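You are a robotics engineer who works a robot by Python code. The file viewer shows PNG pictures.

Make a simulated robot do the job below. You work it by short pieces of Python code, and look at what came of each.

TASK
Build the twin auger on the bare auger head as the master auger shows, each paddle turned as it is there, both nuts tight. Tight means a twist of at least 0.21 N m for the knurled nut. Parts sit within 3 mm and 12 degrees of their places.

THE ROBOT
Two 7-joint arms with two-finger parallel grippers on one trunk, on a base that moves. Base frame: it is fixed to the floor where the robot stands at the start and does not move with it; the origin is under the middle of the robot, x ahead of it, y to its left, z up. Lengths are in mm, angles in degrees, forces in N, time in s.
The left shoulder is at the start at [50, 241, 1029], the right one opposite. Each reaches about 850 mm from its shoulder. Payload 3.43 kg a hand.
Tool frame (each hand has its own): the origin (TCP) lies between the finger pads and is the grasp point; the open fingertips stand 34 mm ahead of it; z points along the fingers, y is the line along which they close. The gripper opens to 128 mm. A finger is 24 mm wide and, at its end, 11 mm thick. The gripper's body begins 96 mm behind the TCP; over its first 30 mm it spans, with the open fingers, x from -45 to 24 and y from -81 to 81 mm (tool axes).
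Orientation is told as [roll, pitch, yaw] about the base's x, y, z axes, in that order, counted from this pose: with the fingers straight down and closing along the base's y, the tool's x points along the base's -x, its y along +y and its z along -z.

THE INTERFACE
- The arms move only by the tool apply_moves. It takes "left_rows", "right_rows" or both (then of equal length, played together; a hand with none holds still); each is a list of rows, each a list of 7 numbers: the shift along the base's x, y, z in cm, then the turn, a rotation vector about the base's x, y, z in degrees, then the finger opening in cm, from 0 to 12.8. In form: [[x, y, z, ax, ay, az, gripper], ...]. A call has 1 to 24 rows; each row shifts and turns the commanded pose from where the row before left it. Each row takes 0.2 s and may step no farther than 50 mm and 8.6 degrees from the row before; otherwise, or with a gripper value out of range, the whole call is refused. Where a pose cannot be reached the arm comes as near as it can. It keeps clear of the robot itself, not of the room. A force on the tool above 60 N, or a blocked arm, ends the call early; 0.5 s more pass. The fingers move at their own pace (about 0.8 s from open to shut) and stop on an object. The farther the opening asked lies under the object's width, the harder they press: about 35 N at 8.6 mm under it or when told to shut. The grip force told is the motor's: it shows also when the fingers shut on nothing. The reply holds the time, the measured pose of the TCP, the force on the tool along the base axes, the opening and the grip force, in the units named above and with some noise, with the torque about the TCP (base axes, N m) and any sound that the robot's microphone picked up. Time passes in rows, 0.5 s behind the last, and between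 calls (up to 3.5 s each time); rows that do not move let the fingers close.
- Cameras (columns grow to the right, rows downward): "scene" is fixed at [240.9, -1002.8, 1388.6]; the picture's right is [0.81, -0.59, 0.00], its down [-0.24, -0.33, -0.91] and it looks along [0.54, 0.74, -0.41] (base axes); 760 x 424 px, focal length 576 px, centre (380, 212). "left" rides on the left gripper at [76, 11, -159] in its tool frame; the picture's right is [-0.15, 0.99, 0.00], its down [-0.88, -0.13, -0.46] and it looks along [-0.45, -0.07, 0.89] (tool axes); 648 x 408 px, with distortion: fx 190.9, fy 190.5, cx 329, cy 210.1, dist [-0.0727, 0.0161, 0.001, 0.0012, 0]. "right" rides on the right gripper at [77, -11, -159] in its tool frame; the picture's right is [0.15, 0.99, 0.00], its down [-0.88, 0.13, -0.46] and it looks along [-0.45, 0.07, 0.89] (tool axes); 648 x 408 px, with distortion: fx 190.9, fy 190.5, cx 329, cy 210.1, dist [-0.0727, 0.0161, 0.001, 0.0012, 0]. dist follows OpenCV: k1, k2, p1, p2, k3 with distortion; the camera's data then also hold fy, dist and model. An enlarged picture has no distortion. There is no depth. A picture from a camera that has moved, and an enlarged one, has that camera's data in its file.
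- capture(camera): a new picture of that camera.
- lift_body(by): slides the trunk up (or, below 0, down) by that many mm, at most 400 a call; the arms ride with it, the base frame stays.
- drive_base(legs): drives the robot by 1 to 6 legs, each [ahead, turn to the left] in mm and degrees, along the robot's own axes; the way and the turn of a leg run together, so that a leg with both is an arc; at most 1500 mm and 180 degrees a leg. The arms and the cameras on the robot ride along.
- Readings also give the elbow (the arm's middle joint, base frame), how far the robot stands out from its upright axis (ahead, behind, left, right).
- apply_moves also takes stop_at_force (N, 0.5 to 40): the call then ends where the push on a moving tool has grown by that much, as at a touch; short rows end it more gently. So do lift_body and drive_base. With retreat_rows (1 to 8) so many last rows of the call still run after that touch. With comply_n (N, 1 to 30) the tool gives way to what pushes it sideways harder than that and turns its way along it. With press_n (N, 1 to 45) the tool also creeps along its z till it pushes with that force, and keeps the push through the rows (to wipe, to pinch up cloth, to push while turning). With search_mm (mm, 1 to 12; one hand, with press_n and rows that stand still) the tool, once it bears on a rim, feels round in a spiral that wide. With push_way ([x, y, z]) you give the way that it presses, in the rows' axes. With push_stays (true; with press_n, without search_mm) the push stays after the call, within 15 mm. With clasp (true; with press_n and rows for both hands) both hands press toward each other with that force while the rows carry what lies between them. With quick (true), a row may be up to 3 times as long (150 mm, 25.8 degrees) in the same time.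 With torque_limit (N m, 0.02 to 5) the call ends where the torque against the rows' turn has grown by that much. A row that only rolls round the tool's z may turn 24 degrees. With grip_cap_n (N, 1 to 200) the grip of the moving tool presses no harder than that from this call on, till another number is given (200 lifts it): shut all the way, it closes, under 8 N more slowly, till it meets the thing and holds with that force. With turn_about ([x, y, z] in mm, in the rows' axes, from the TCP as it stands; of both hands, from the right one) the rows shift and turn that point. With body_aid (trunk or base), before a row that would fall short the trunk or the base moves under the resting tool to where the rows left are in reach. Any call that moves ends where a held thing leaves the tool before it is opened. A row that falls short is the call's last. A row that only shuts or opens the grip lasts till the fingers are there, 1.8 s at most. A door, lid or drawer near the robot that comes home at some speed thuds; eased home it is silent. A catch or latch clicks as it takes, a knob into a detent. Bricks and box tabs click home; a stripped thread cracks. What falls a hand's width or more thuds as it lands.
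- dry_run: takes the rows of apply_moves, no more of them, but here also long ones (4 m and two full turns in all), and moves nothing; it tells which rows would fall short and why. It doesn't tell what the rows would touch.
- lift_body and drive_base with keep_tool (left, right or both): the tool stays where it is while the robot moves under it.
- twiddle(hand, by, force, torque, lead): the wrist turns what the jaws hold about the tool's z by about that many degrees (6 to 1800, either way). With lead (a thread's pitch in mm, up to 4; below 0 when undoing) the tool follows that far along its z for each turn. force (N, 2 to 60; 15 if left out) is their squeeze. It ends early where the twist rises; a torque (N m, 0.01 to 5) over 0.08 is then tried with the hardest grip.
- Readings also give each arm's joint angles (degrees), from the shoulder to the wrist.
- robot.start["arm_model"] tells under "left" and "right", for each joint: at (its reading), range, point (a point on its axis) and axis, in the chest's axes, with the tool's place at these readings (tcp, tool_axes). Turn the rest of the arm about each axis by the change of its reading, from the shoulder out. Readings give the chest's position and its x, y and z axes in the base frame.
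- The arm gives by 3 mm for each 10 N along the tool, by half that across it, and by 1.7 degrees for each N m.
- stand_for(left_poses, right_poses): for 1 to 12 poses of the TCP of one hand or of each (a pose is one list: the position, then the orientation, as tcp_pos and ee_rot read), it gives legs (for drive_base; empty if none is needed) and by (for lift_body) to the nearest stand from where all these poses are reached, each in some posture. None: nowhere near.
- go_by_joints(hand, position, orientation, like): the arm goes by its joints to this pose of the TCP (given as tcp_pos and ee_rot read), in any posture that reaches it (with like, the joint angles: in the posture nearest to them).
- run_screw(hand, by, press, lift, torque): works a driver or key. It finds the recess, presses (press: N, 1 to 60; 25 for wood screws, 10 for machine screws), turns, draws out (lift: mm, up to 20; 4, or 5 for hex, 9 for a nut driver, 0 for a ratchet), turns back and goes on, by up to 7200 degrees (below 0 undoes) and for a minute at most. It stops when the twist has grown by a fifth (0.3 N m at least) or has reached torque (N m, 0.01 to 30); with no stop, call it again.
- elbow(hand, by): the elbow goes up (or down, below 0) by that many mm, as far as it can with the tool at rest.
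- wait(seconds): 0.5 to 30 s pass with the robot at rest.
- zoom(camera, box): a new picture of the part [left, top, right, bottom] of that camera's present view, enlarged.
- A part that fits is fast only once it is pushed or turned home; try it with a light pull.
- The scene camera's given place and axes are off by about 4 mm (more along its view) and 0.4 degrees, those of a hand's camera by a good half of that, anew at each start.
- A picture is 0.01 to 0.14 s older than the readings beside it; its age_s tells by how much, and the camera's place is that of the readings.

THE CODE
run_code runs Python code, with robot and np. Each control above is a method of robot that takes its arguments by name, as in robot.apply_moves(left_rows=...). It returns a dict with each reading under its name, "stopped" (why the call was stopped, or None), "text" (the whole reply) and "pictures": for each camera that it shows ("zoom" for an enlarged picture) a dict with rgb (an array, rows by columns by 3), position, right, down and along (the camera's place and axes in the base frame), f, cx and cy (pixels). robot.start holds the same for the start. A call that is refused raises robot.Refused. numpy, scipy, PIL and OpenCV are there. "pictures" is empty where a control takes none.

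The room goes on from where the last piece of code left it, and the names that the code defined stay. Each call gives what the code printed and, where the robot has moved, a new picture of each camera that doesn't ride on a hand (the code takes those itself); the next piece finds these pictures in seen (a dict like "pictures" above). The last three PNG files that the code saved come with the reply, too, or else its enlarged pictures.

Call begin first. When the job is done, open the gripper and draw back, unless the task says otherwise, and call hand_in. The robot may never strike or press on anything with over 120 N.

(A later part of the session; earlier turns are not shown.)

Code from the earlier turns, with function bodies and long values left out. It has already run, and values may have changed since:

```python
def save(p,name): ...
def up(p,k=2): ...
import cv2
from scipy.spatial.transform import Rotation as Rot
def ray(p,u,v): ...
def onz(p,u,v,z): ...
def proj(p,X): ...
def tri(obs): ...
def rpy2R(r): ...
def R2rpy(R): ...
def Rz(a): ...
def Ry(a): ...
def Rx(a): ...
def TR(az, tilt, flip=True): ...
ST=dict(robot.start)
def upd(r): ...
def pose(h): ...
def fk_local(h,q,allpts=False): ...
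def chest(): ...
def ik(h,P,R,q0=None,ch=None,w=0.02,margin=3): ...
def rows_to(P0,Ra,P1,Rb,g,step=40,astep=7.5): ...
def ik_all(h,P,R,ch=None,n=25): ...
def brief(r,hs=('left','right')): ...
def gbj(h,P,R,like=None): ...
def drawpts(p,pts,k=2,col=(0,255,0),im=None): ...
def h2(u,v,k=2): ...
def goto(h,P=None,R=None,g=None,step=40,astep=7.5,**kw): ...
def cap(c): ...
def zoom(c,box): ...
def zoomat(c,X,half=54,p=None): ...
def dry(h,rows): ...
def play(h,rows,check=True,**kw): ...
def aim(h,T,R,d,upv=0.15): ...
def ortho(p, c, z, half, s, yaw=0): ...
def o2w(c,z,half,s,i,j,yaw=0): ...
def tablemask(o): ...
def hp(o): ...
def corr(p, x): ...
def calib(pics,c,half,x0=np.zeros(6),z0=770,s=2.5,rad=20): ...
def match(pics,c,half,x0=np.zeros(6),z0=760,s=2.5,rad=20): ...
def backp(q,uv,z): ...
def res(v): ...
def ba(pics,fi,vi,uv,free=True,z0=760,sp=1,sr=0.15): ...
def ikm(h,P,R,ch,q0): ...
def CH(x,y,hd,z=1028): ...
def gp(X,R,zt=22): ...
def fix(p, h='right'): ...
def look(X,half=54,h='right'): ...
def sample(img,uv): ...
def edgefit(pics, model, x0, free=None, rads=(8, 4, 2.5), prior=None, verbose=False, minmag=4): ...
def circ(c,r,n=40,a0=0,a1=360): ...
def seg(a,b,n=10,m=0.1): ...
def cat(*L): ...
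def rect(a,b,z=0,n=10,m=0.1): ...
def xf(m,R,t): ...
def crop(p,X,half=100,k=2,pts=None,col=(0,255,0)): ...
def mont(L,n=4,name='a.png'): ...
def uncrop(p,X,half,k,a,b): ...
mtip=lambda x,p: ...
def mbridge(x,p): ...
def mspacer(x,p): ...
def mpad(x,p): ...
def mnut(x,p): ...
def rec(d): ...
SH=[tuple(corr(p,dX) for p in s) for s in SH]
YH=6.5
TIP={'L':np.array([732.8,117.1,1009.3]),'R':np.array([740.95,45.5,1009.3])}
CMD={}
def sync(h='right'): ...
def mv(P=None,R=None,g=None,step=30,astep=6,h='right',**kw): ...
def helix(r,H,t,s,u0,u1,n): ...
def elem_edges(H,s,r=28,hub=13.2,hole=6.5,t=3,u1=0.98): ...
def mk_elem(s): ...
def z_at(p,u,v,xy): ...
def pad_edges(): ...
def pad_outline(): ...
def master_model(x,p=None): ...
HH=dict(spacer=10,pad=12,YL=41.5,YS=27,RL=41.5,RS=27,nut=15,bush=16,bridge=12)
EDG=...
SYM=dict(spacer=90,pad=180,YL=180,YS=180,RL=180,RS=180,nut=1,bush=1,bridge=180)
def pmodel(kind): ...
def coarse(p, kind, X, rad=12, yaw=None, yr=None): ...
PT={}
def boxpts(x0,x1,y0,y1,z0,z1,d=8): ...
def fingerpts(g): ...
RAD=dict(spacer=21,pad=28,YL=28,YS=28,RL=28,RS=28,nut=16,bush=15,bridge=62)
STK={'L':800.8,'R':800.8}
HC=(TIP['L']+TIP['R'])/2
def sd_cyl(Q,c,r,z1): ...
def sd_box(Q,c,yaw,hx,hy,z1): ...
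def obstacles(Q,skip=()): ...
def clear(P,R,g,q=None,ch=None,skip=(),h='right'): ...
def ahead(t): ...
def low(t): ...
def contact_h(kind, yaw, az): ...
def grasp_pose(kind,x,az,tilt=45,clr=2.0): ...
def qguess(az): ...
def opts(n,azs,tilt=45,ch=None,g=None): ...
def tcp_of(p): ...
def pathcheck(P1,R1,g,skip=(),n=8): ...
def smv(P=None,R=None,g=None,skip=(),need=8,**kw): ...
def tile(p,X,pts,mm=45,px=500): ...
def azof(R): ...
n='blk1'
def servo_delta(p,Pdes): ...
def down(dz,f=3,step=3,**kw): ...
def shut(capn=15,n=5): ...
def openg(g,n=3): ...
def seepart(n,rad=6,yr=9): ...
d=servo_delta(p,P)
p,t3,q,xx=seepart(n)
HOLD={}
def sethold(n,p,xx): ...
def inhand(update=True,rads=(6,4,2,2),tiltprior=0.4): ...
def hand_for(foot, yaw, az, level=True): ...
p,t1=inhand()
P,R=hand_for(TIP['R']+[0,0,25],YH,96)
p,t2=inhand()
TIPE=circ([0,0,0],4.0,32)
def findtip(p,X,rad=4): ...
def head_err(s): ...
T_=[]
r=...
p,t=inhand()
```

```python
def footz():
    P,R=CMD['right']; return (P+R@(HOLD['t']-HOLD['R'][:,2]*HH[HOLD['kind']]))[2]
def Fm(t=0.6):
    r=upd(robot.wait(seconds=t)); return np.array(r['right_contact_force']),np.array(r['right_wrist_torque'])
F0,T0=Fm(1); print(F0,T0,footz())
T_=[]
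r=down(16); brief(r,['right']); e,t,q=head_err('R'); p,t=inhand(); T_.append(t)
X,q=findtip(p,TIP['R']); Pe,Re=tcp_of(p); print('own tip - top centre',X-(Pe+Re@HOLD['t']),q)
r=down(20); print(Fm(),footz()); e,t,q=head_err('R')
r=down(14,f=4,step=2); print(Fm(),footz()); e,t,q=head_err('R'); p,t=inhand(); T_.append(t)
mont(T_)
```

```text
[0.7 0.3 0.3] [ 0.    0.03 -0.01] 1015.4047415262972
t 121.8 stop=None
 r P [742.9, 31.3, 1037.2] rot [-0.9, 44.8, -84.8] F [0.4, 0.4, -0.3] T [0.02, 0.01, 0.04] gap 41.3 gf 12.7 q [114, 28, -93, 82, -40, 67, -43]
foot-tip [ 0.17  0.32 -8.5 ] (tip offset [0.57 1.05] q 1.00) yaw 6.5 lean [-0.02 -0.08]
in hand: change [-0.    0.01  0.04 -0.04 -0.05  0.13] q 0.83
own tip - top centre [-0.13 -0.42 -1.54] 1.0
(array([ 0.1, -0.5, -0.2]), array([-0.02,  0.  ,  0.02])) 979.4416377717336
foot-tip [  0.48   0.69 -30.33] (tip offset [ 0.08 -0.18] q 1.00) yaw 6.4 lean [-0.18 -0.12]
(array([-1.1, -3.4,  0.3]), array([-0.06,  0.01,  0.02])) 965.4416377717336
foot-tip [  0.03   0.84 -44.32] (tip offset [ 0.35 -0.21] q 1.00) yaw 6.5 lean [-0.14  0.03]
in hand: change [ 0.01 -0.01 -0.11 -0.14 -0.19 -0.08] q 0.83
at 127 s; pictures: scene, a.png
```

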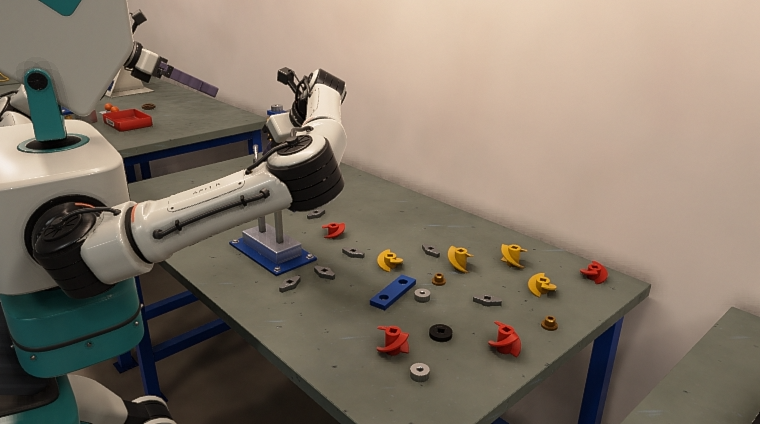

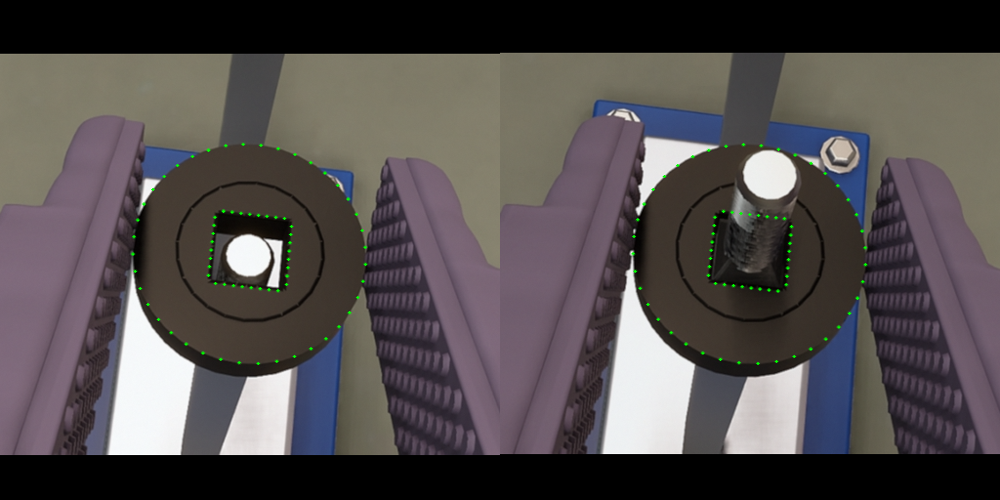

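```python
def slide(s,zto,F0,chunk=28):
    stuck=0; F,T=Fm(0.5)
    while footz()>zto+0.3:
        dF=F-F0; cxy=np.where(abs(dF[:2])>1.2,np.clip(dF[:2]*0.13,-1,1),0)
        z0=footz(); dz=min(chunk,z0-zto)
        r=mv(CMD['right'][0]+np.r_[cxy,-dz],step=4,stop_at_force=6)
        F,T=Fm(0.5); print('  foot %.1f'%footz(),'F',(F-F0).round(1),'T',T,'gap',r['right_finger_gap'],'stop' if r['stopped'] else '')
        if r['stopped']:
            stuck+=1
            if z0-footz()<3 or stuck>3: return False
    return True
def seat(s,F0,extra=4):
    dz=footz()-STK[s]+extra; r=down(dz,f=2.5,step=1.2); F,T=Fm(0.5)
    print('seat: foot %.1f'%footz(),'expected %.1f'%STK[s],'F',(F-F0).round(1),'stop' if r['stopped'] else 'NO TOUCH'); return bool(r['stopped'])
print(pathcheck(CMD['right'][0]-[0,0,footz()-801],CMD['right'][1],52,['shaftR','block']))
ok=slide('R',STK['R']+6,F0)
if ok: seat('R',F0)
p,t=inhand(); mont([t]); up(cap('right')).save('b.png')
```

```text
(31, 'plate')
  foot 937.3 F [-1.3 -0.2 -0.8] T [ 0.03  0.01 -0.01] gap 41.3 
  foot 909.3 F [-0.8 -0.4 -0.8] T [ 0.01 -0.01 -0.03] gap 41.3 
  foot 881.3 F [-1.2 -0.1 -0.6] T [ 0.   -0.01 -0.02] gap 41.3 
  foot 853.3 F [-1.2 -0.5 -0.7] T [-0.03  0.    0.02] gap 41.3 
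STOPPED stopped in row 3 (right hand): the force on the tool changed by as much as was asked; the commanded pose now lies on the row's line, as far along as the tool got
  foot 850.4 F [-1.3 -2.6 -1.4] T [-0.05 -0.01  0.01] gap 41.3 stop
in hand: change [-0.02  0.04 -0.14  0.32 -0.06  0.05] q 0.67
at 138 s; pictures: scene, a.png, b.png
```

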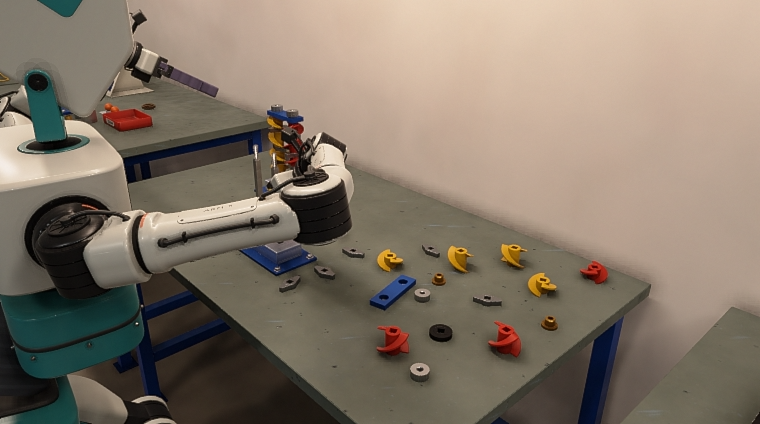

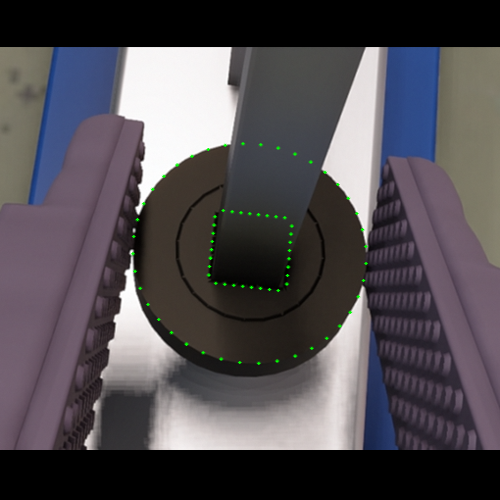

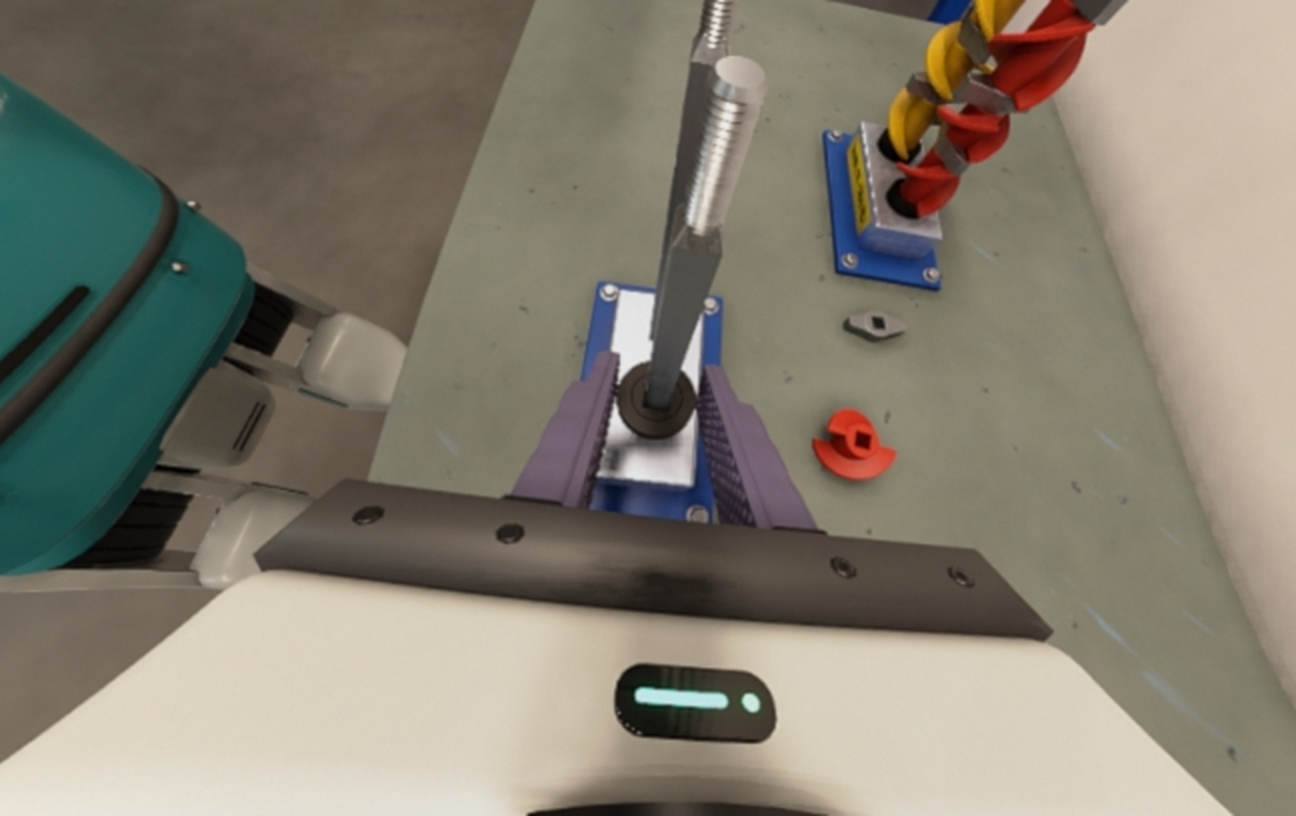

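```python
def slide(s,zto,F0,chunk=28):
    stuck=0; F,T=Fm(0.5)
    while footz()>zto+0.5:
        dF=F-F0; cxy=np.where(abs(dF[:2])>1.2,np.clip(dF[:2]*0.13,-1,1),0)
        z0=footz(); dz=min(chunk,z0-zto)
        r=mv(CMD['right'][0]+np.r_[cxy,-dz],step=4,stop_at_force=8)
        F,T=Fm(0.5); print('  foot %.1f'%footz(),'F',(F-F0).round(1),'T',T,'gap',r['right_finger_gap'],'stop' if r['stopped'] else '')
        if r['stopped']:
            stuck+=1
            if (F-F0)[2]>3.5 or stuck>2: return False
    return True
def play(h,rows,check=True,**kw):
    r=None
    for i in range(0,len(rows),24):
        ch=[[float(x) for x in row] for row in rows[i:i+24]]
        if check:
            t=dry(h,ch)
            if not t.startswith('every row is in reach'): raise RuntimeError('DRY: '+t)
        r=upd(robot.apply_moves(**{h+'_rows':ch},**kw))
        for l in r['text'].split('\n'):
            if 'out of reach' in l or 'sound' in l or 'heard' in l or 'micro' in l: print('!!',l)
        if r['stopped']:
            if 'changed by as much as was asked' not in r['stopped']: print('STOPPED',r['stopped'])
            break
    return r
F0=np.array([0,0,-0.2])
ok=slide('R',STK['R']+6,F0)
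if ok: seat('R',F0)
p,t=inhand(); mont([t]); print(pose('right')[0],tcp_of(p)[0]); up(zoom('scene',[225,200,335,270])).save('b.png')
```

```text
foot 822.2 F [-1.4 -1.8  3.6] T [-0.06  0.06  0.01] gap 41.3 
  foot 806.8 F [ 0.   0.1 -0.7] T [0.   0.02 0.02] gap 41.3 
seat: foot 803.7 expected 800.8 F [-0.3  0.  -0.4] stop
in hand: change [ 0.04 -0.1   0.15 -0.13  0.03 -0.01] q 0.68
[744.1  31.2 839.8] [742.93  31.28 839.79]
at 145 s; pictures: scene, a.png, b.png
```

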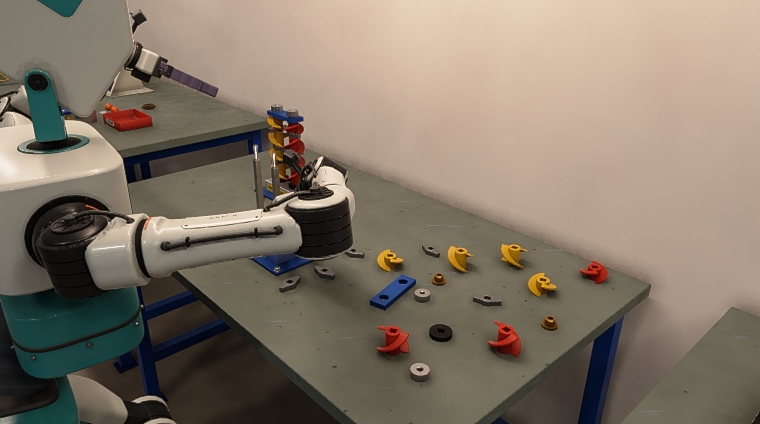

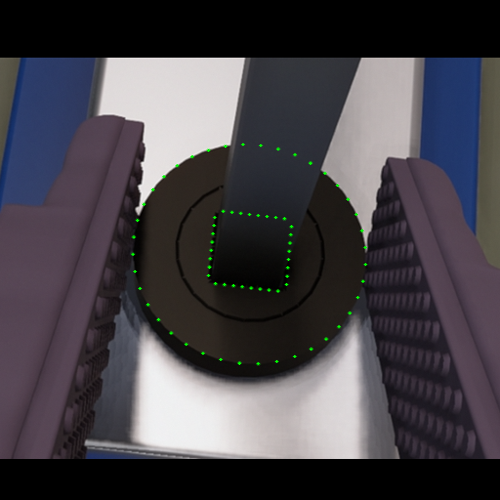

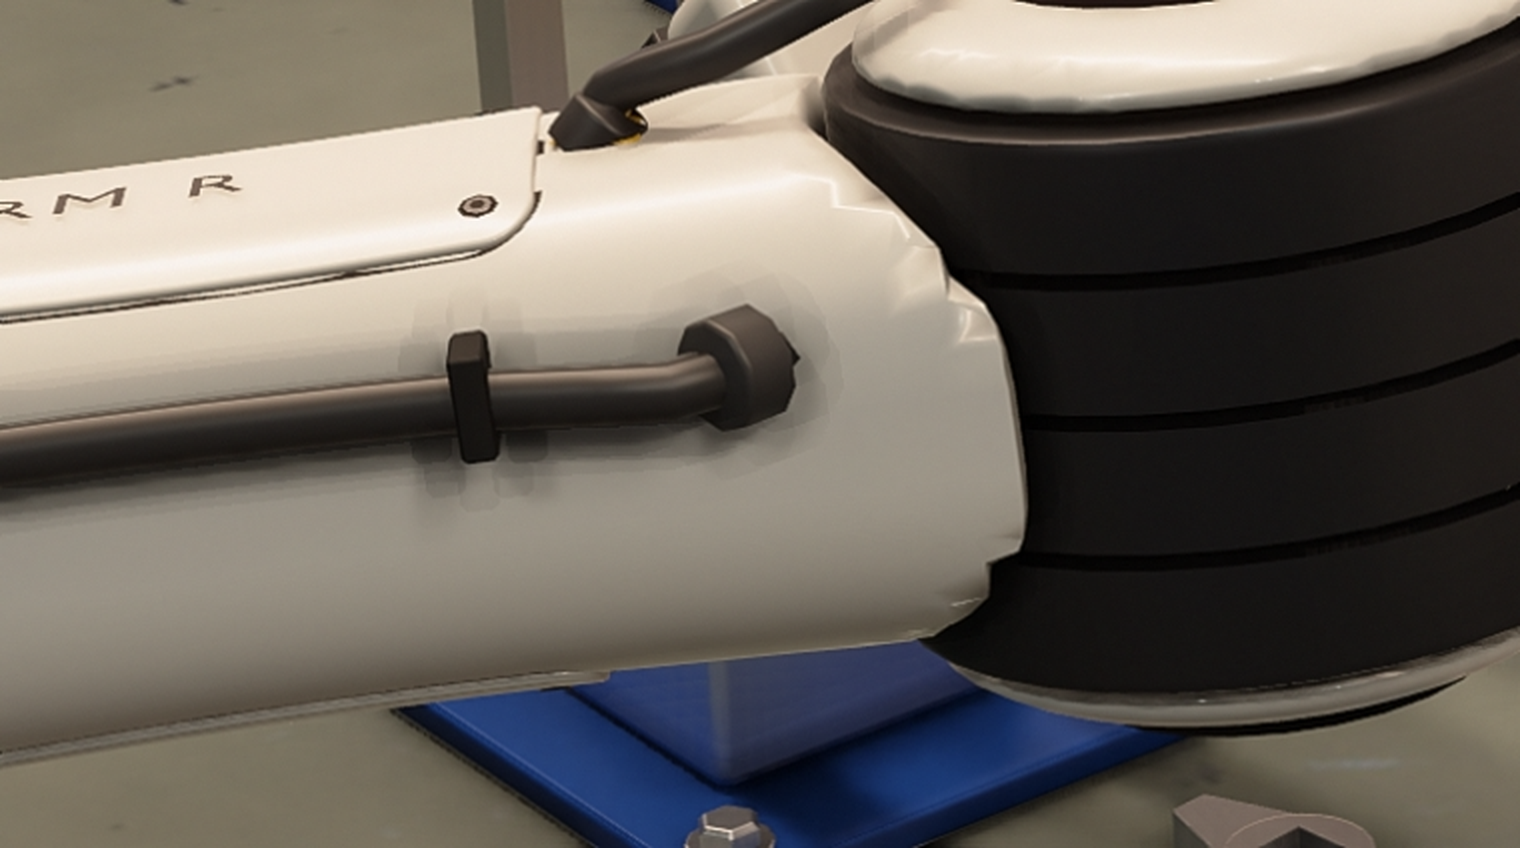

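```python
def seat(s,F0,extra=5,f=5):
    dz=footz()-STK[s]+extra; r=down(dz,f=f,step=1.2); F,T=Fm(0.5)
    print('seat: foot %.1f'%footz(),'expected %.1f'%STK[s],'F',(F-F0).round(1),'stop' if r['stopped'] else 'NO TOUCH'); return bool(r['stopped'])
seat('R',F0)
def release(s,back=55):
    k=HOLD['kind']; g=ST['right_finger_gap']+9; r=openg(g,4); print('opened',r['right_finger_gap'],r['right_contact_force'])
    STK[s]+=HH[k]; az=azof(CMD['right'][1]); d=Rz(az)@np.array([-1.,0,0])
    r=mv(CMD['right'][0]+d*20+[0,0,10],step=5,stop_at_force=5)
    if r['stopped']: print('stop on the way back',r['right_contact_force']); return False
    r=mv(CMD['right'][0]+d*(back-20)+[0,0,25],step=12); HOLD.clear(); return True
if abs(footz()-STK['R'])<3.5:
    release('R'); p=look(np.r_[TIP['R'][:2],805],70); up(p).save('a.png')
```

```text
seat: foot 799.1 expected 800.8 F [-0.5  0.  -0.1] stop
opened 50.4 [0.5, 0.1, 0.6]
at 151 s; pictures: scene, a.png
```

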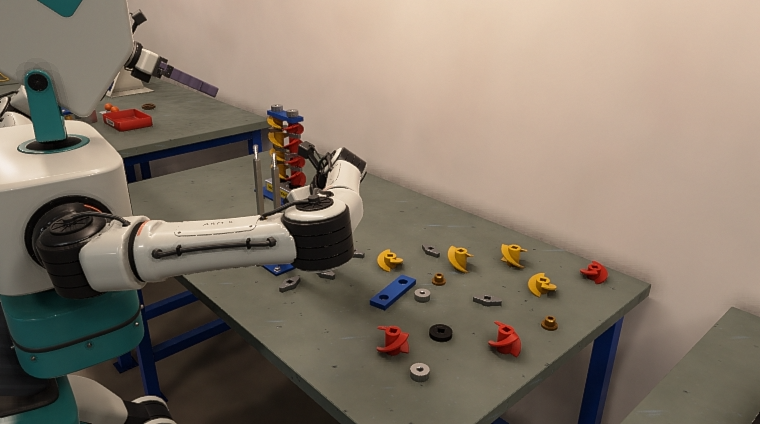

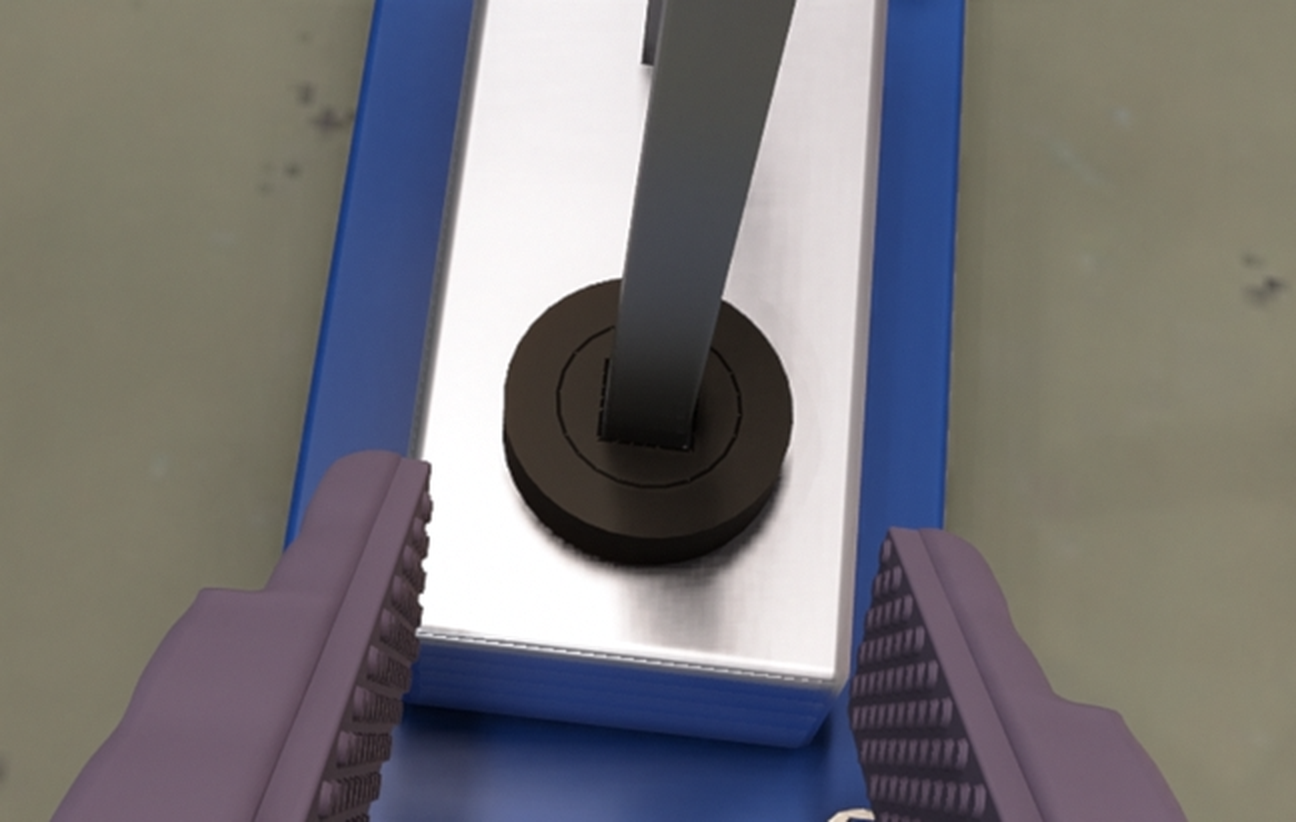

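```python
PH=fix(cap('right')); up(PH).save('a.png'); up(SH[0][0]).save('b.png')
for st in ((273,0,0),(345,0,20),(345,80,15)):
    print(st); ch=CH(*st)
    for t in (45,30):
        opts('redS1',[55,65,75],t,ch); opts('pad1',[101],t,ch,72)
    opts('redS2',[-10,15],60,ch); opts('yelL2',[10,39],55,ch); opts('yelS2',[-38,-10],45,ch)
```

```text
(273, 0, 0)
redS1 az 55 tilt 45 margin 40 [ 84  17 -92  75 -99  40   5] (22, 'shaftR')
redS1 az 65 tilt 45 margin 39 [ 80  16 -85  68 -86  45 -19] (36, 'block')
redS1 az 75 tilt 45 margin 36 [ 83  13 -88  58 -68  49 -42] (49, 'block')
pad1 az 101 tilt 45 margin -60 [ 83 -19 -78   8 -61  69 -83] (39, 'redS1')
redS1 az 55 tilt 30 margin 28 [ 87   5 -89  58 -91  59  -3] (25, 'shaftR')
redS1 az 65 tilt 30 margin 27 [ 87   4 -89  52 -83  61 -20] (42, 'shaftR')
redS1 az 75 tilt 30 margin 24 [ 85   1 -82  43 -82  67 -37] (57, 'shaftR')
pad1 az 101 tilt 30 margin -69 [ 87 -23 -90   8 -63  70 -74] (40, 'mplate')
redS2 az -10 tilt 60 margin -107 [  80   14 -104    8  -86   14   12] (11, 'yelS2')
redS2 az 15 tilt 60 margin -128 [ 78  20 -83   8 -47  24 -57] (11, 'yelS2')
yelL2 az 10 tilt 55 margin -15 [  78    9  -51    8 -106   29  -27] (8, 'yelL1')
yelL2 az 39 tilt 55 margin -63 [ 82  17 -89   8 -39  46 -70] (28, 'yelL1')
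yelS2 az -38 tilt 45 margin -33 [  84    7  -88    8 -127   48   53] (27, 'yelL2')
yelS2 az -10 tilt 45 margin -11 [ 83  14 -85   8 -98  38   5] (38, 'yelL2')
(345, 0, 20)
redS1 az 55 tilt 45 margin 28 [  84   53  -95  116 -126   45   42] (22, 'shaftR')
redS1 az 65 tilt 45 margin 32 [  84   55  -95  112 -110   39   19] (36, 'block')
redS1 az 75 tilt 45 margin 38 [ 85  55 -94 106 -91  38  -6] (49, 'block')
pad1 az 101 tilt 45 margin 50 [ 84  27 -93  65 -56  53 -57] (39, 'redS1')
redS1 az 55 tilt 30 margin 39 [  89   44  -93  105 -106   60   31] (25, 'shaftR')
redS1 az 65 tilt 30 margin 42 [ 89  45 -93 102 -98  58  15] (42, 'shaftR')
redS1 az 75 tilt 30 margin 46 [ 90  45 -93  98 -90  57  -2] (57, 'shaftR')
pad1 az 101 tilt 30 margin 41 [ 88  18 -92  59 -70  65 -45] (40, 'mplate')
redS2 az -10 tilt 60 margin 39 [  83   56 -108   42 -120   17   52] (11, 'yelS2')
redS2 az 15 tilt 60 margin -11 [ 75  48 -95   8 -18  37 -70] (11, 'yelS2')
yelL2 az 10 tilt 55 margin 34 [  78   72  -92   82 -130   28   47] (8, 'yelL1')
yelL2 az 39 tilt 55 margin 56 [ 77  70 -88  58 -44  37 -57] (28, 'yelL1')
yelS2 az -38 tilt 45 margin 34 [  97   64 -112   77 -130   66   86] (27, 'yelL2')
yelS2 az -10 tilt 45 margin 41 [  92   77 -105   82 -123   44   53] (38, 'yelL2')
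(345, 80, 15)
redS1 az 55 tilt 45 margin 27 [  84   60  -95  117 -116   40   27] (22, 'shaftR')
redS1 az 65 tilt 45 margin 33 [ 85  61 -95 111 -97  37   2] (36, 'block')
redS1 az 75 tilt 45 margin 40 [ 85  60 -94 104 -78  39 -24] (49, 'block')
pad1 az 101 tilt 45 margin 53 [ 85  31 -94  68 -52  56 -64] (39, 'redS1')
redS1 az 55 tilt 30 margin 37 [  89   50  -93  107 -102   59   21] (25, 'shaftR')
redS1 az 65 tilt 30 margin 40 [ 89  51 -93 104 -93  57   4] (42, 'shaftR')
redS1 az 75 tilt 30 margin 45 [ 89  50 -92  99 -85  58 -13] (57, 'shaftR')
pad1 az 101 tilt 30 margin 47 [ 89  24 -93  66 -67  66 -50] (40, 'mplate')
redS2 az -10 tilt 60 margin -13 [  77   40 -101    8  -49   19  -27] (11, 'yelS2')
redS2 az 15 tilt 60 margin -53 [ 75  47 -96   8 -17  37 -73] (11, 'yelS2')
yelL2 az 10 tilt 55 margin 49 [  82   68  -98   70 -104   20   19] (8, 'yelL1')
yelL2 az 39 tilt 55 margin 29 [ 79  57 -90  31 -33  52 -73] (28, 'yelL1')
yelS2 az -38 tilt 45 margin 35 [  89   61 -101   66 -129   59   73] (27, 'yelL2')
yelS2 az -10 tilt 45 margin 46 [  89   72 -101   68 -110   38   34] (38, 'yelL2')
at 151 s; pictures: a.png, b.png
```

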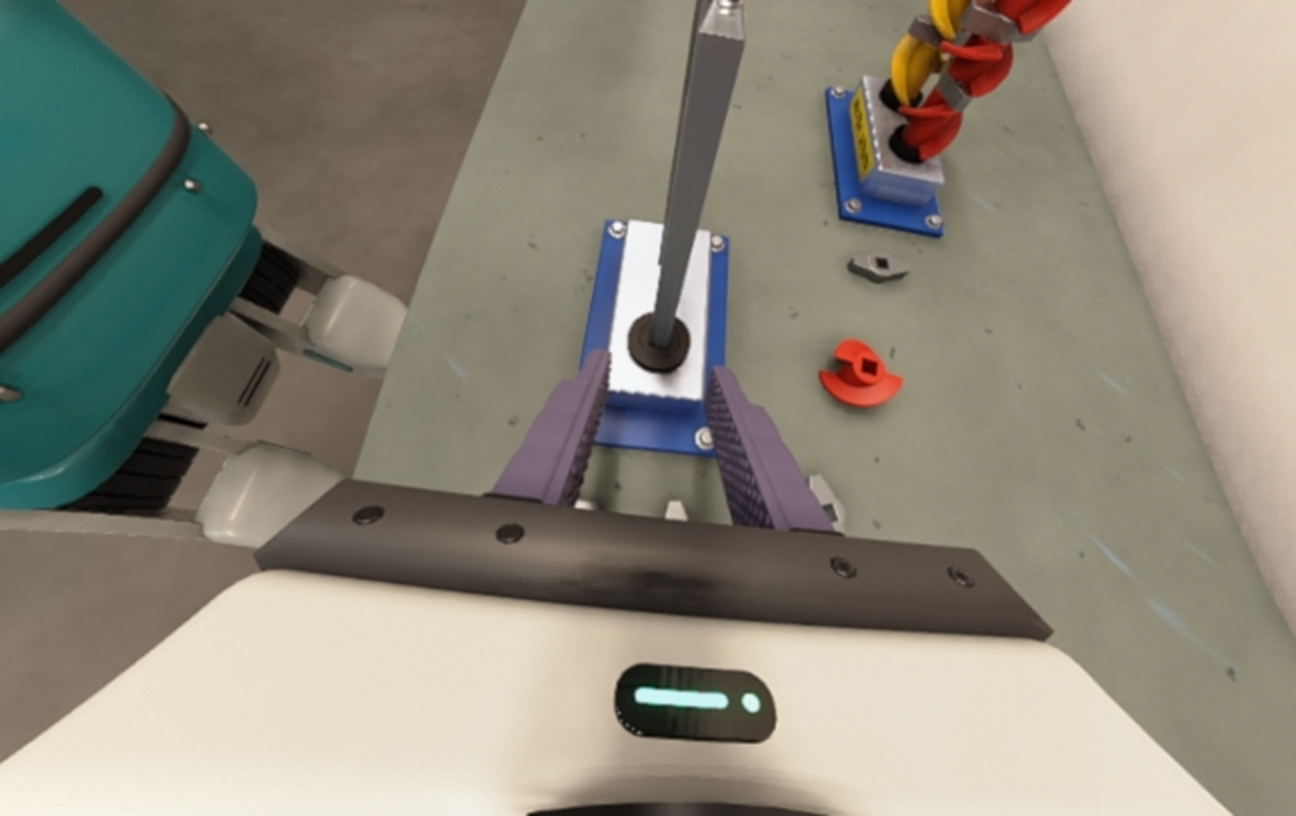

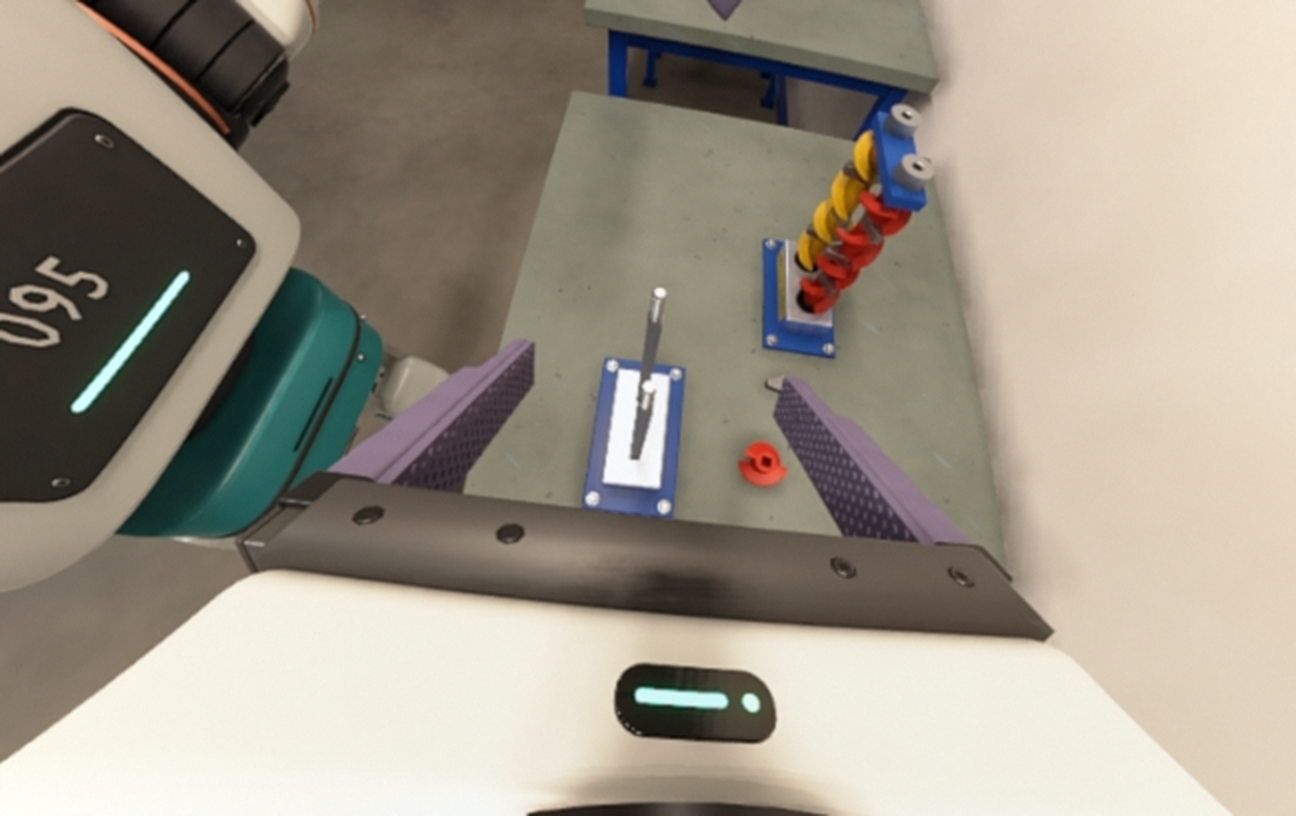

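```python
p1=SH[0][0]
for a,b in (((205,126),(360,315)),((191,185),(361,356)),((256,200),(381,345)),((95,192),(331,381))):
    print(tri([(PH,*h2(*a)),(p1,*h2(*b))]))
e1,e2=onz(PH,*h2(525,2),760),onz(PH,*h2(356,478),760); print(e1,e2,np.degrees(np.arctan2(*(e1-e2)[1::-1]))-90)
nrm=Rz(6.5)@[1,0,0]; print(e1@nrm,e2@nrm,onz(p1,*h2(572,93),760),onz(p1,*h2(572,93),760)@nrm)
# silhouette of the hip at bench height, against the edge
for uv_ in ((256,200),(262,240),(235,300),(200,335),(165,395),(140,440),(100,485),(40,507)):
    print(uv_,[onz(PH,*h2(*uv_),z)[:2]-chest()[0][:2] for z in (760,720)])
print(ST['chest position'])
```

```text
(array([379.1 , 131.27, 819.36]), [1.6, 1.6])
(array([404.95,  78.93, 821.13]), [0.5, 0.5])
(array([383.89, 114.65, 773.38]), [0.6, 0.6])
(array([411.11,  36.61, 849.53]), [0.7, 0.7])
[489.44 484.56 760.  ] [556.48 -82.12 760.  ] 6.74670505065572
541.1515198906111 543.608548672454 [466.59 693.51 760.  ] 542.0943037244068
(256, 200) [array([ 92.94, 125.  ]), array([ 36.94, 155.19])]
(262, 240) [array([120.27,  86.85]), array([ 68.31, 111.4 ])]
(235, 300) [array([130.29,  28.28]), array([79.8 , 44.18])]
(200, 335) [array([121.59,  -6.19]), array([69.81,  4.62])]
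(165, 395) [array([124.94, -56.08]), array([ 73.66, -52.65])]
(140, 440) [array([128.3 , -89.87]), array([ 77.52, -91.43])]
(100, 485) [array([ 123.6 , -122.64]), array([  72.13, -129.05])]
(40, 507) [array([ 102.05, -141.11]), array([  47.39, -150.24])]
[271.8, -0.7, 1022.7]
at 151 s; pictures: none, as the robot has not moved
```

```python
plan=[('blk2',-25,45),('blk2',65,45),('yelL1',18,45),('pad3',104,45),('yelS1',-16,45),('pad4',109,45),('pad4',19,45),('pad6',38,45),('pad6',-52,45),('pad6',128,45),('yelL2',39,50),('pad2',114,45),('yelS2',-38,45),('redL1',110,45),('redL1',-52,45),('pad5',87,45),('pad1',101,45),('redS1',65,45),('redL2',65,45),('redS2',5,55)]
places=[('L',6.5,838),('L',6.5,1070),('L',27,838),('L',27,1070),('R',96,838),('R',96,1070),('R',70,838),('R',70,1070)]
stands=[(273,0,0),(310,-20,20),(290,-20,20),(300,-60,25),(345,0,20),(365,-150,20)]
for n,az,t in plan:
    P,R=grasp_pose(*PT[n],az,t); print('%-6s %4d'%(n,az),[round(ikm('right',P,R,CH(*st),qguess(az-st[2]))[1]) for st in stands],clear(P,R,72,skip=[n]))
for s,az,z in places:
    R=TR(az,45); P=np.r_[TIP[s][:2],z]-Rz(az)@[15.6,0,0]; print(s,az,z,[round(ikm('right',P,R,CH(*st),qguess(az-st[2]))[1]) for st in stands])
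```

```text
blk2    -25 [24, 6, 10, 3, 1, -21] (18, 'redL1')
blk2     65 [48, 40, 43, 34, 34, 23] (11, 'redL1')
yelL1    18 [56, 46, 49, 42, 39, 31] (21, 'pad5')
pad3    104 [48, 36, 41, 34, 29, 27] (4, 'pad4')
yelS1   -16 [34, 26, 30, 27, 17, 23] (15, 'bridge')
pad4    109 [49, 21, 25, 19, 14, 14] (18, 'pad3')
pad4     19 [3, -74, -63, -58, -101, 2] (6, 'plate')
pad6     38 [46, 52, 53, 48, 48, 32] (29, 'redL2')
pad6    -52 [36, 28, 30, 25, 25, 19] (44, 'yelL1')
pad6    128 [-172, -88, -103, -73, -68, -12] (36, 'yelS2')
yelL2    39 [-69, 40, 24, 48, 54, 61] (29, 'yelL1')
pad2    114 [-22, 43, 40, 46, 45, 52] (39, 'yelS1')
yelS2   -38 [-33, 37, 37, 35, 34, 35] (27, 'yelL2')
redL1   110 [17, 27, 25, 32, 29, 30] (24, 'blk2')
redL1   -52 [19, -20, -4, -24, -48, -22] (28, 'nut2')
pad5     87 [-77, 32, -3, 40, 45, 52] (20, 'yelL1')
pad1    101 [-60, 40, 33, 41, 50, 19] (39, 'redS1')
redS1    65 [39, 42, 47, 43, 32, 45] (36, 'block')
redL2    65 [-29, 36, 34, 42, 35, 42] (47, 'blk2')
redS2     5 [-123, -22, -39, -8, 14, 44] (23, 'yelS2')
L 6.5 838 [16, 21, 22, 21, 18, 4]
L 6.5 1070 [20, 26, 27, 25, 23, 6]
L 27 838 [29, 14, 16, 19, 7, 13]
L 27 1070 [31, 29, 31, 26, 23, 19]
R 96 838 [51, 23, 27, 23, 14, 26]
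R 96 1070 [38, 37, 40, 37, 29, 39]
R 70 838 [32, 7, 11, 8, -4, 15]
R 70 1070 [45, 23, 26, 24, 16, 29]
at 151 s; pictures: none, as the robot has not moved
```

```python
def travel(P,R,g=None,zs=900,need=15):
    # up, across, down; tries higher crossings until the way is clear
    P=np.array(P,float); P0,Ra=CMD['right']; gg=max(ST['right_finger_gap'],g or 0)
    zc=max(zs,min(P0[2],P[2]))
    if P[2]>1040: zc=P[2]
    if P0[2]>1040: zc=P0[2]
    if P0[2]<zc-1:
        if P[2]>1040 and P0[2]>=880: pass
        else: smv(np.r_[P0[:2],min(zc,900) if P[2]>1040 and P0[2]<880 else zc],need=2)
    if P[2]>1040 and CMD['right'][0][2]<1040:
        smv(np.r_[CMD['right'][0][:2],zc],Rot.from_rotvec(0.5*Rot.from_matrix(R@Ra.T).as_rotvec()).as_matrix()@Ra,need=need)
    r=smv(np.r_[P[:2],max(zc,P[2])],R,g,need=need)
    if zc>P[2]+1: r=smv(P,need=need if P[2]>880 else 4,step=25)
    return r
def pick(n,az,tilt=45,w=None,capn=15,rel=True,margin=20,clr=2.0):
    k,x=PT[n]; w=w or 2*RAD[k]; T_=[]; yaw0=x[3]
    P,R=grasp_pose(k,x,az,tilt); travel(P+[0,0,50],R,w+margin)
    for hgt in (12,0):
        p,t,q,xx=seepart(n); T_.append(t)
        if q<0.45: mont(T_); raise RuntimeError('part not found')
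        if rel and SYM[k]>1 and hgt: az=az+(xx[3]-yaw0)
        xx[2]=PT[n][1][2]+np.clip(xx[2]-PT[n][1][2],-2.5,2.5)*(0.8 if hgt==0 else 0.3)
        P,R=grasp_pose(k,xx,az,tilt,clr); d=servo_delta(p,P+[0,0,hgt])
        if hgt: r=smv(CMD['right'][0]+d,R,step=7,skip=[n],need=3)
        else:
            r=smv(CMD['right'][0]+d,step=2.5,stop_at_force=3.5,skip=[n],need=2)
            if r['stopped']: print('touch on the way down',r['right_contact_force'],r['right_tcp_pos'])
    p,t,q,xx=seepart(n); d=servo_delta(p,grasp_pose(k,xx,az,tilt,clr)[0]); print('left to go',d)
    if np.linalg.norm(d[:2])>2.2 or d[2]<-1.5:
        d[2]=max(d[2],-2.5)*0.8; r=mv(CMD['right'][0]+d,step=1.5,stop_at_force=3.5)
    r=shut(capn); print('grip',r['right_finger_gap'],r['right_gripper_force'],r['right_contact_force'])
    p,t,q,xx=seepart(n,4,9); T_.append(t)
    if abs(r['right_finger_gap']-w)>4 or q<0.4: mont(T_); raise RuntimeError('grip doubtful')
    sethold(n,p,xx)
    r=mv(CMD['right'][0]+[0,0,15],step=4); r=mv(CMD['right'][0]+[0,0,60],step=15)
    p,t=inhand(); T_.append(t); F,T=Fm(1); print('weight',F,'gap',ST['right_finger_gap'])
    mont(T_,4,'a.png')
smv(CMD['right'][0]+[0,-60,40],need=2)
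pick('blk2',65)
```

```text
blk2 seen [ 843.45 -381.99  773.46   40.75] shift [  1.34  -2.22   3.46 -13.06] score 0.66 0.97
blk2 seen [ 841.22 -380.76  769.97   40.77] shift [-2.23  1.23 -0.03  0.02] score 0.66 0.96
blk2 seen [ 843.11 -380.44  769.49   40.8 ] shift [ 1.88  0.32 -0.51  0.03] score 0.68 0.96
left to go [ 0.77  1.06 -0.38]
grip 40.3 13.5 [0.0, -0.2, -0.3]
blk2 seen [ 842.36 -382.06  770.59   40.51] shift [-0.75 -1.62  0.59 -0.29] score 0.67 0.88
in hand: change [ 0.13  0.18 -0.4  -0.09  0.1   0.35] q 0.88
weight [-0.2 -0.4 -0.2] gap 40.3
at 165 s; pictures: scene, a.png
```

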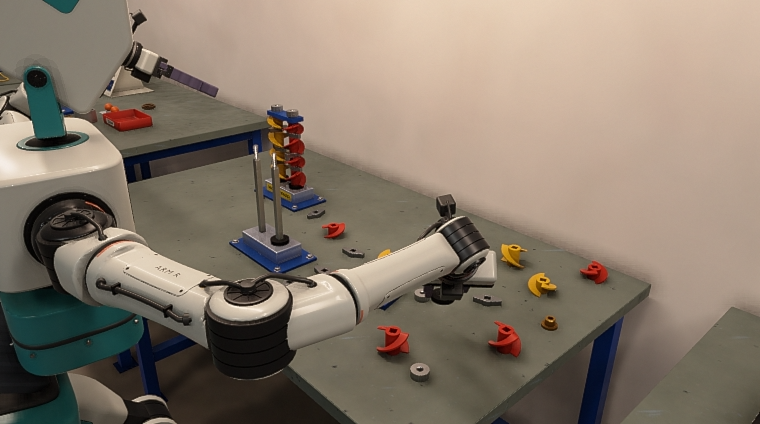

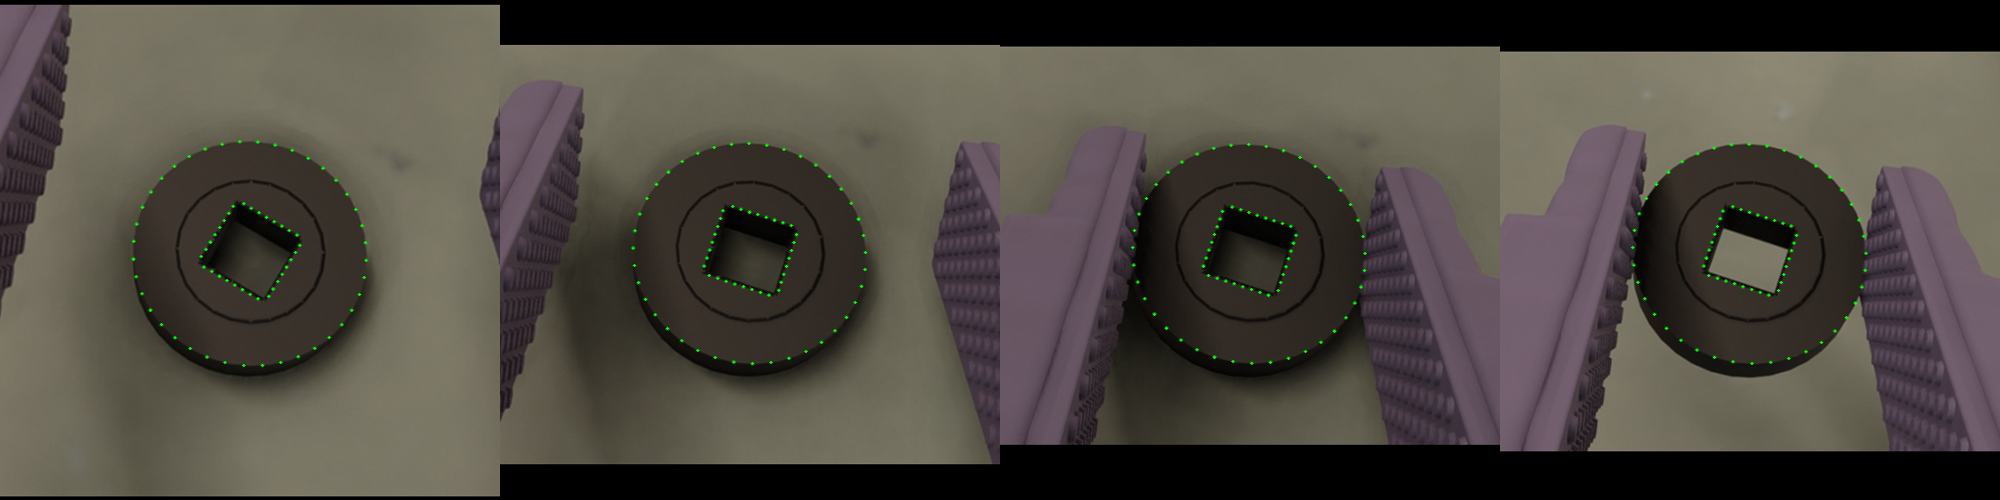

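```python
def over(s,yaw,az,hgt=6):
    P,R=hand_for(TIP[s]+[0,0,25],yaw,az); print('place az %.1f'%azof(R),'rpy',R2rpy(R))
    k=HOLD['kind']; Pd=P-[0,0,TIP[s][2]+25-STK[s]]
    print('clear at the seat',clear(Pd,R,ST['right_finger_gap']+9,skip=['shaft'+s,'stack'+s,'block']))
    travel(P+[0,0,20],R); p,t0=inhand(); P,R=hand_for(TIP[s]+[0,0,20],yaw,az); r=mv(P,R,step=8); T_=[t0]
    print('q',np.round(r['right_joint angles']))
    for i in range(4):
        e,t,q=head_err(s)
        if q<0.7: T_.append(t); mont(T_,4,'b.png'); raise RuntimeError('tip not seen')
        if i>0 and np.linalg.norm(e[:2])<0.8: break
        if i<3: r=mv(CMD['right'][0]+(np.array([0,0,hgt])-e)*([1,1,1] if i==0 else [0.8,0.8,0]),step=4)
    p=look(CMD['right'][0]+CMD['right'][1]@HOLD['t'],100); mont(T_+[t,p['rgb']],4,'b.png'); return e
e=over('L',YH,18)
```

```text
place az 17.9 rpy [  -0.58   44.86 -162.49]
clear at the seat (15, 'stackR')
in hand: change [-0.14 -0.05  0.23 -0.01 -0.22  0.03] q 0.92
q [135.   4. -94.  98. -90.  73.  82.]
foot-tip [ 1.32  2.7  20.24] (tip offset [-1.74 -2.84] q 0.22) yaw 6.3 lean [ 0.1  -0.12]
Traceback (most recent call last):
  File "code53", line 14, in <module>
    e=over('L',YH,18)
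  File "code53", line 10, in over
    if q<0.7: T_.append(t); mont(T_,4,'b.png'); raise RuntimeError('tip not seen')
                                                ^^^^^^^^^^^^^^^^^^^^^^^^^^^^^^^^^^
RuntimeError: tip not seen
at 173 s; pictures: scene, b.png
```

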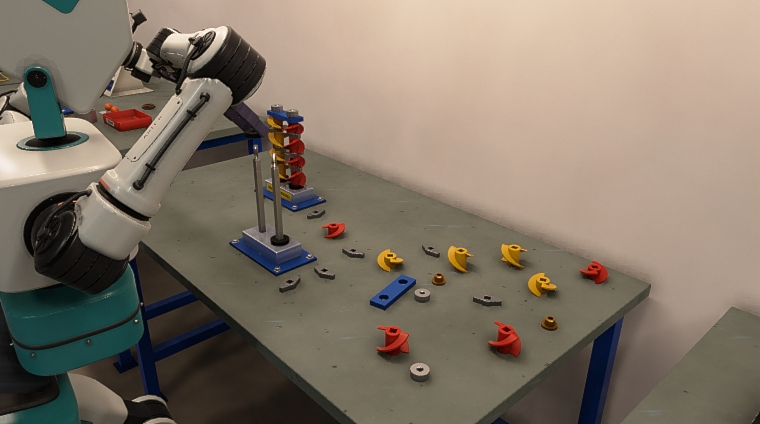

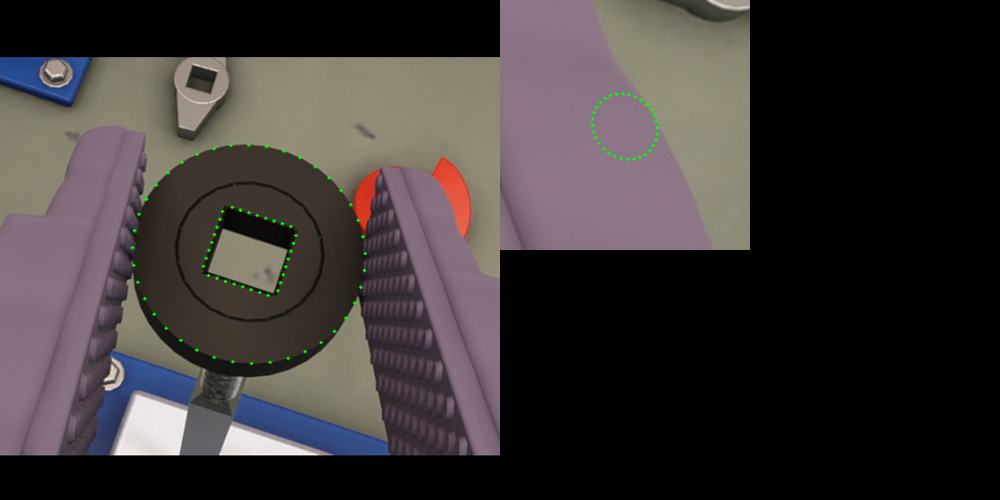

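```python
def mplate(x,p=None):
    # x: dx,dy,dz,dyaw, hx,hy,z, wx,wy,wr,wz
    L=[rect(x[4],x[5],x[6],30,0.04)]+[circ([a*x[7],b*x[8],x[10]],x[9],16) for a in (1,-1) for b in (1,-1)]
    return xf(cat(*L),Rz(YH+x[3]),np.r_[HC[:2],0]+x[:3])
def hullmask(p,groups,grow=3):
    H,W=p['rgb'].shape[:2]; m=np.zeros((H,W),np.uint8)
    for G in groups:
        G=G[(G-p['position'])@p['along']>15]
        if len(G)<3: continue
        cv2.fillConvexPoly(m,cv2.convexHull(np.clip(proj(p,G),-8000,8000).astype(np.int32)),1)
    return cv2.dilate(m,np.ones((2*grow+1,2*grow+1),np.uint8))
def cylpts(c,r,z0,z1): return np.vstack([circ([c[0],c[1],z],r,20)[0] for z in (z0,z1)])
def occluders(p,g):
    Pe,Re=tcp_of(p); f=fingerpts(g); f=f+np.sign(f)*[1,0,0]; G=[f[f[:,1]>0]@Re.T+Pe,f[f[:,1]<0]@Re.T+Pe,boxpts(-45,26,-85,85,-126,-86,20)@Re.T+Pe]
    if HOLD:
        X=Pe+Re@HOLD['t']; G.append(cylpts(X,RAD[HOLD['kind']]+1,X[2]-HH[HOLD['kind']],X[2]))
    G.append(boxpts(-31,31,-67,67,766,800,70)@Rz(YH).T+np.r_[HC[:2],0])
    for s in 'LR':
        G.append(cylpts(TIP[s],8.5,800,1010))
        if STK[s]>801: G.append(cylpts(TIP[s],28 if STK[s]>812 else 21,800,STK[s]))
    return G
def visible(p,X,g):
    m=hullmask(p,occluders(p,g),5); uv=np.round(proj(p,X)).astype(int); H,W=m.shape
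    ok=(uv[:,0]>5)&(uv[:,0]<W-5)&(uv[:,1]>5)&(uv[:,1]<H-5); ok[ok]=m[uv[ok,1],uv[ok,0]]==0; return ok
H_=dict(HOLD); HOLD.clear(); S_=dict(STK); STK.update(L=800,R=800)
pcs=[p for s in SH for p in s[1:]]
xpl=np.array([0,0,0,0,54,97,766,43,86,7.5,767.5])
print(onz(SH[0][2],*h2(372,371),767.5)-HC,onz(SH[0][2],*h2(751,422),767.5)-HC)
w=(onz(SH[0][2],*h2(751,422),767.5)-HC)@Rz(YH); print(w); xpl[7:9]=abs(w[:2]); w=(onz(SH[0][2],*h2(803,387),766)-HC)@Rz(YH); print(w); xpl[4:6]=abs(w[:2])
VIS={id(p):visible(p,mplate(xpl)[0],128) for p in pcs}; pcs=[p for p in pcs if VIS[id(p)].sum()>5]
mm=lambda x,p:tuple(a[VIS[id(p)]] for a in mplate(x))
xpl,q=edgefit(pcs,mm,xpl,[0,1,3,4,5,7,8,9],rads=(6,4,3,2)); print(xpl,q)
xpl,q=edgefit(pcs,mm,xpl,[0,1,3,4,5,6,7,8,9,10],rads=(3,2)); print(xpl,q)
HOLD.update(H_); STK.update(S_)
mont([drawpts(p,mm(xpl,p)[0],1) for p in pcs[:6]],2)
```

```text
[ -53.05   82.78 -241.8 ] [  32.68   92.59 -241.8 ]
[  42.95   88.3  -241.8 ]
[  54.33   99.48 -243.3 ]
[ -0.18  -0.18   0.    -0.07  54.88 100.05 766.    43.11  88.52   7.76 767.5 ] 0.7421602787456446
[ -0.16  -0.2    0.    -0.06  54.92 100.12 765.81  42.96  88.13   7.77 768.89] 0.8083623693379791
at 173 s; pictures: a.png
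```

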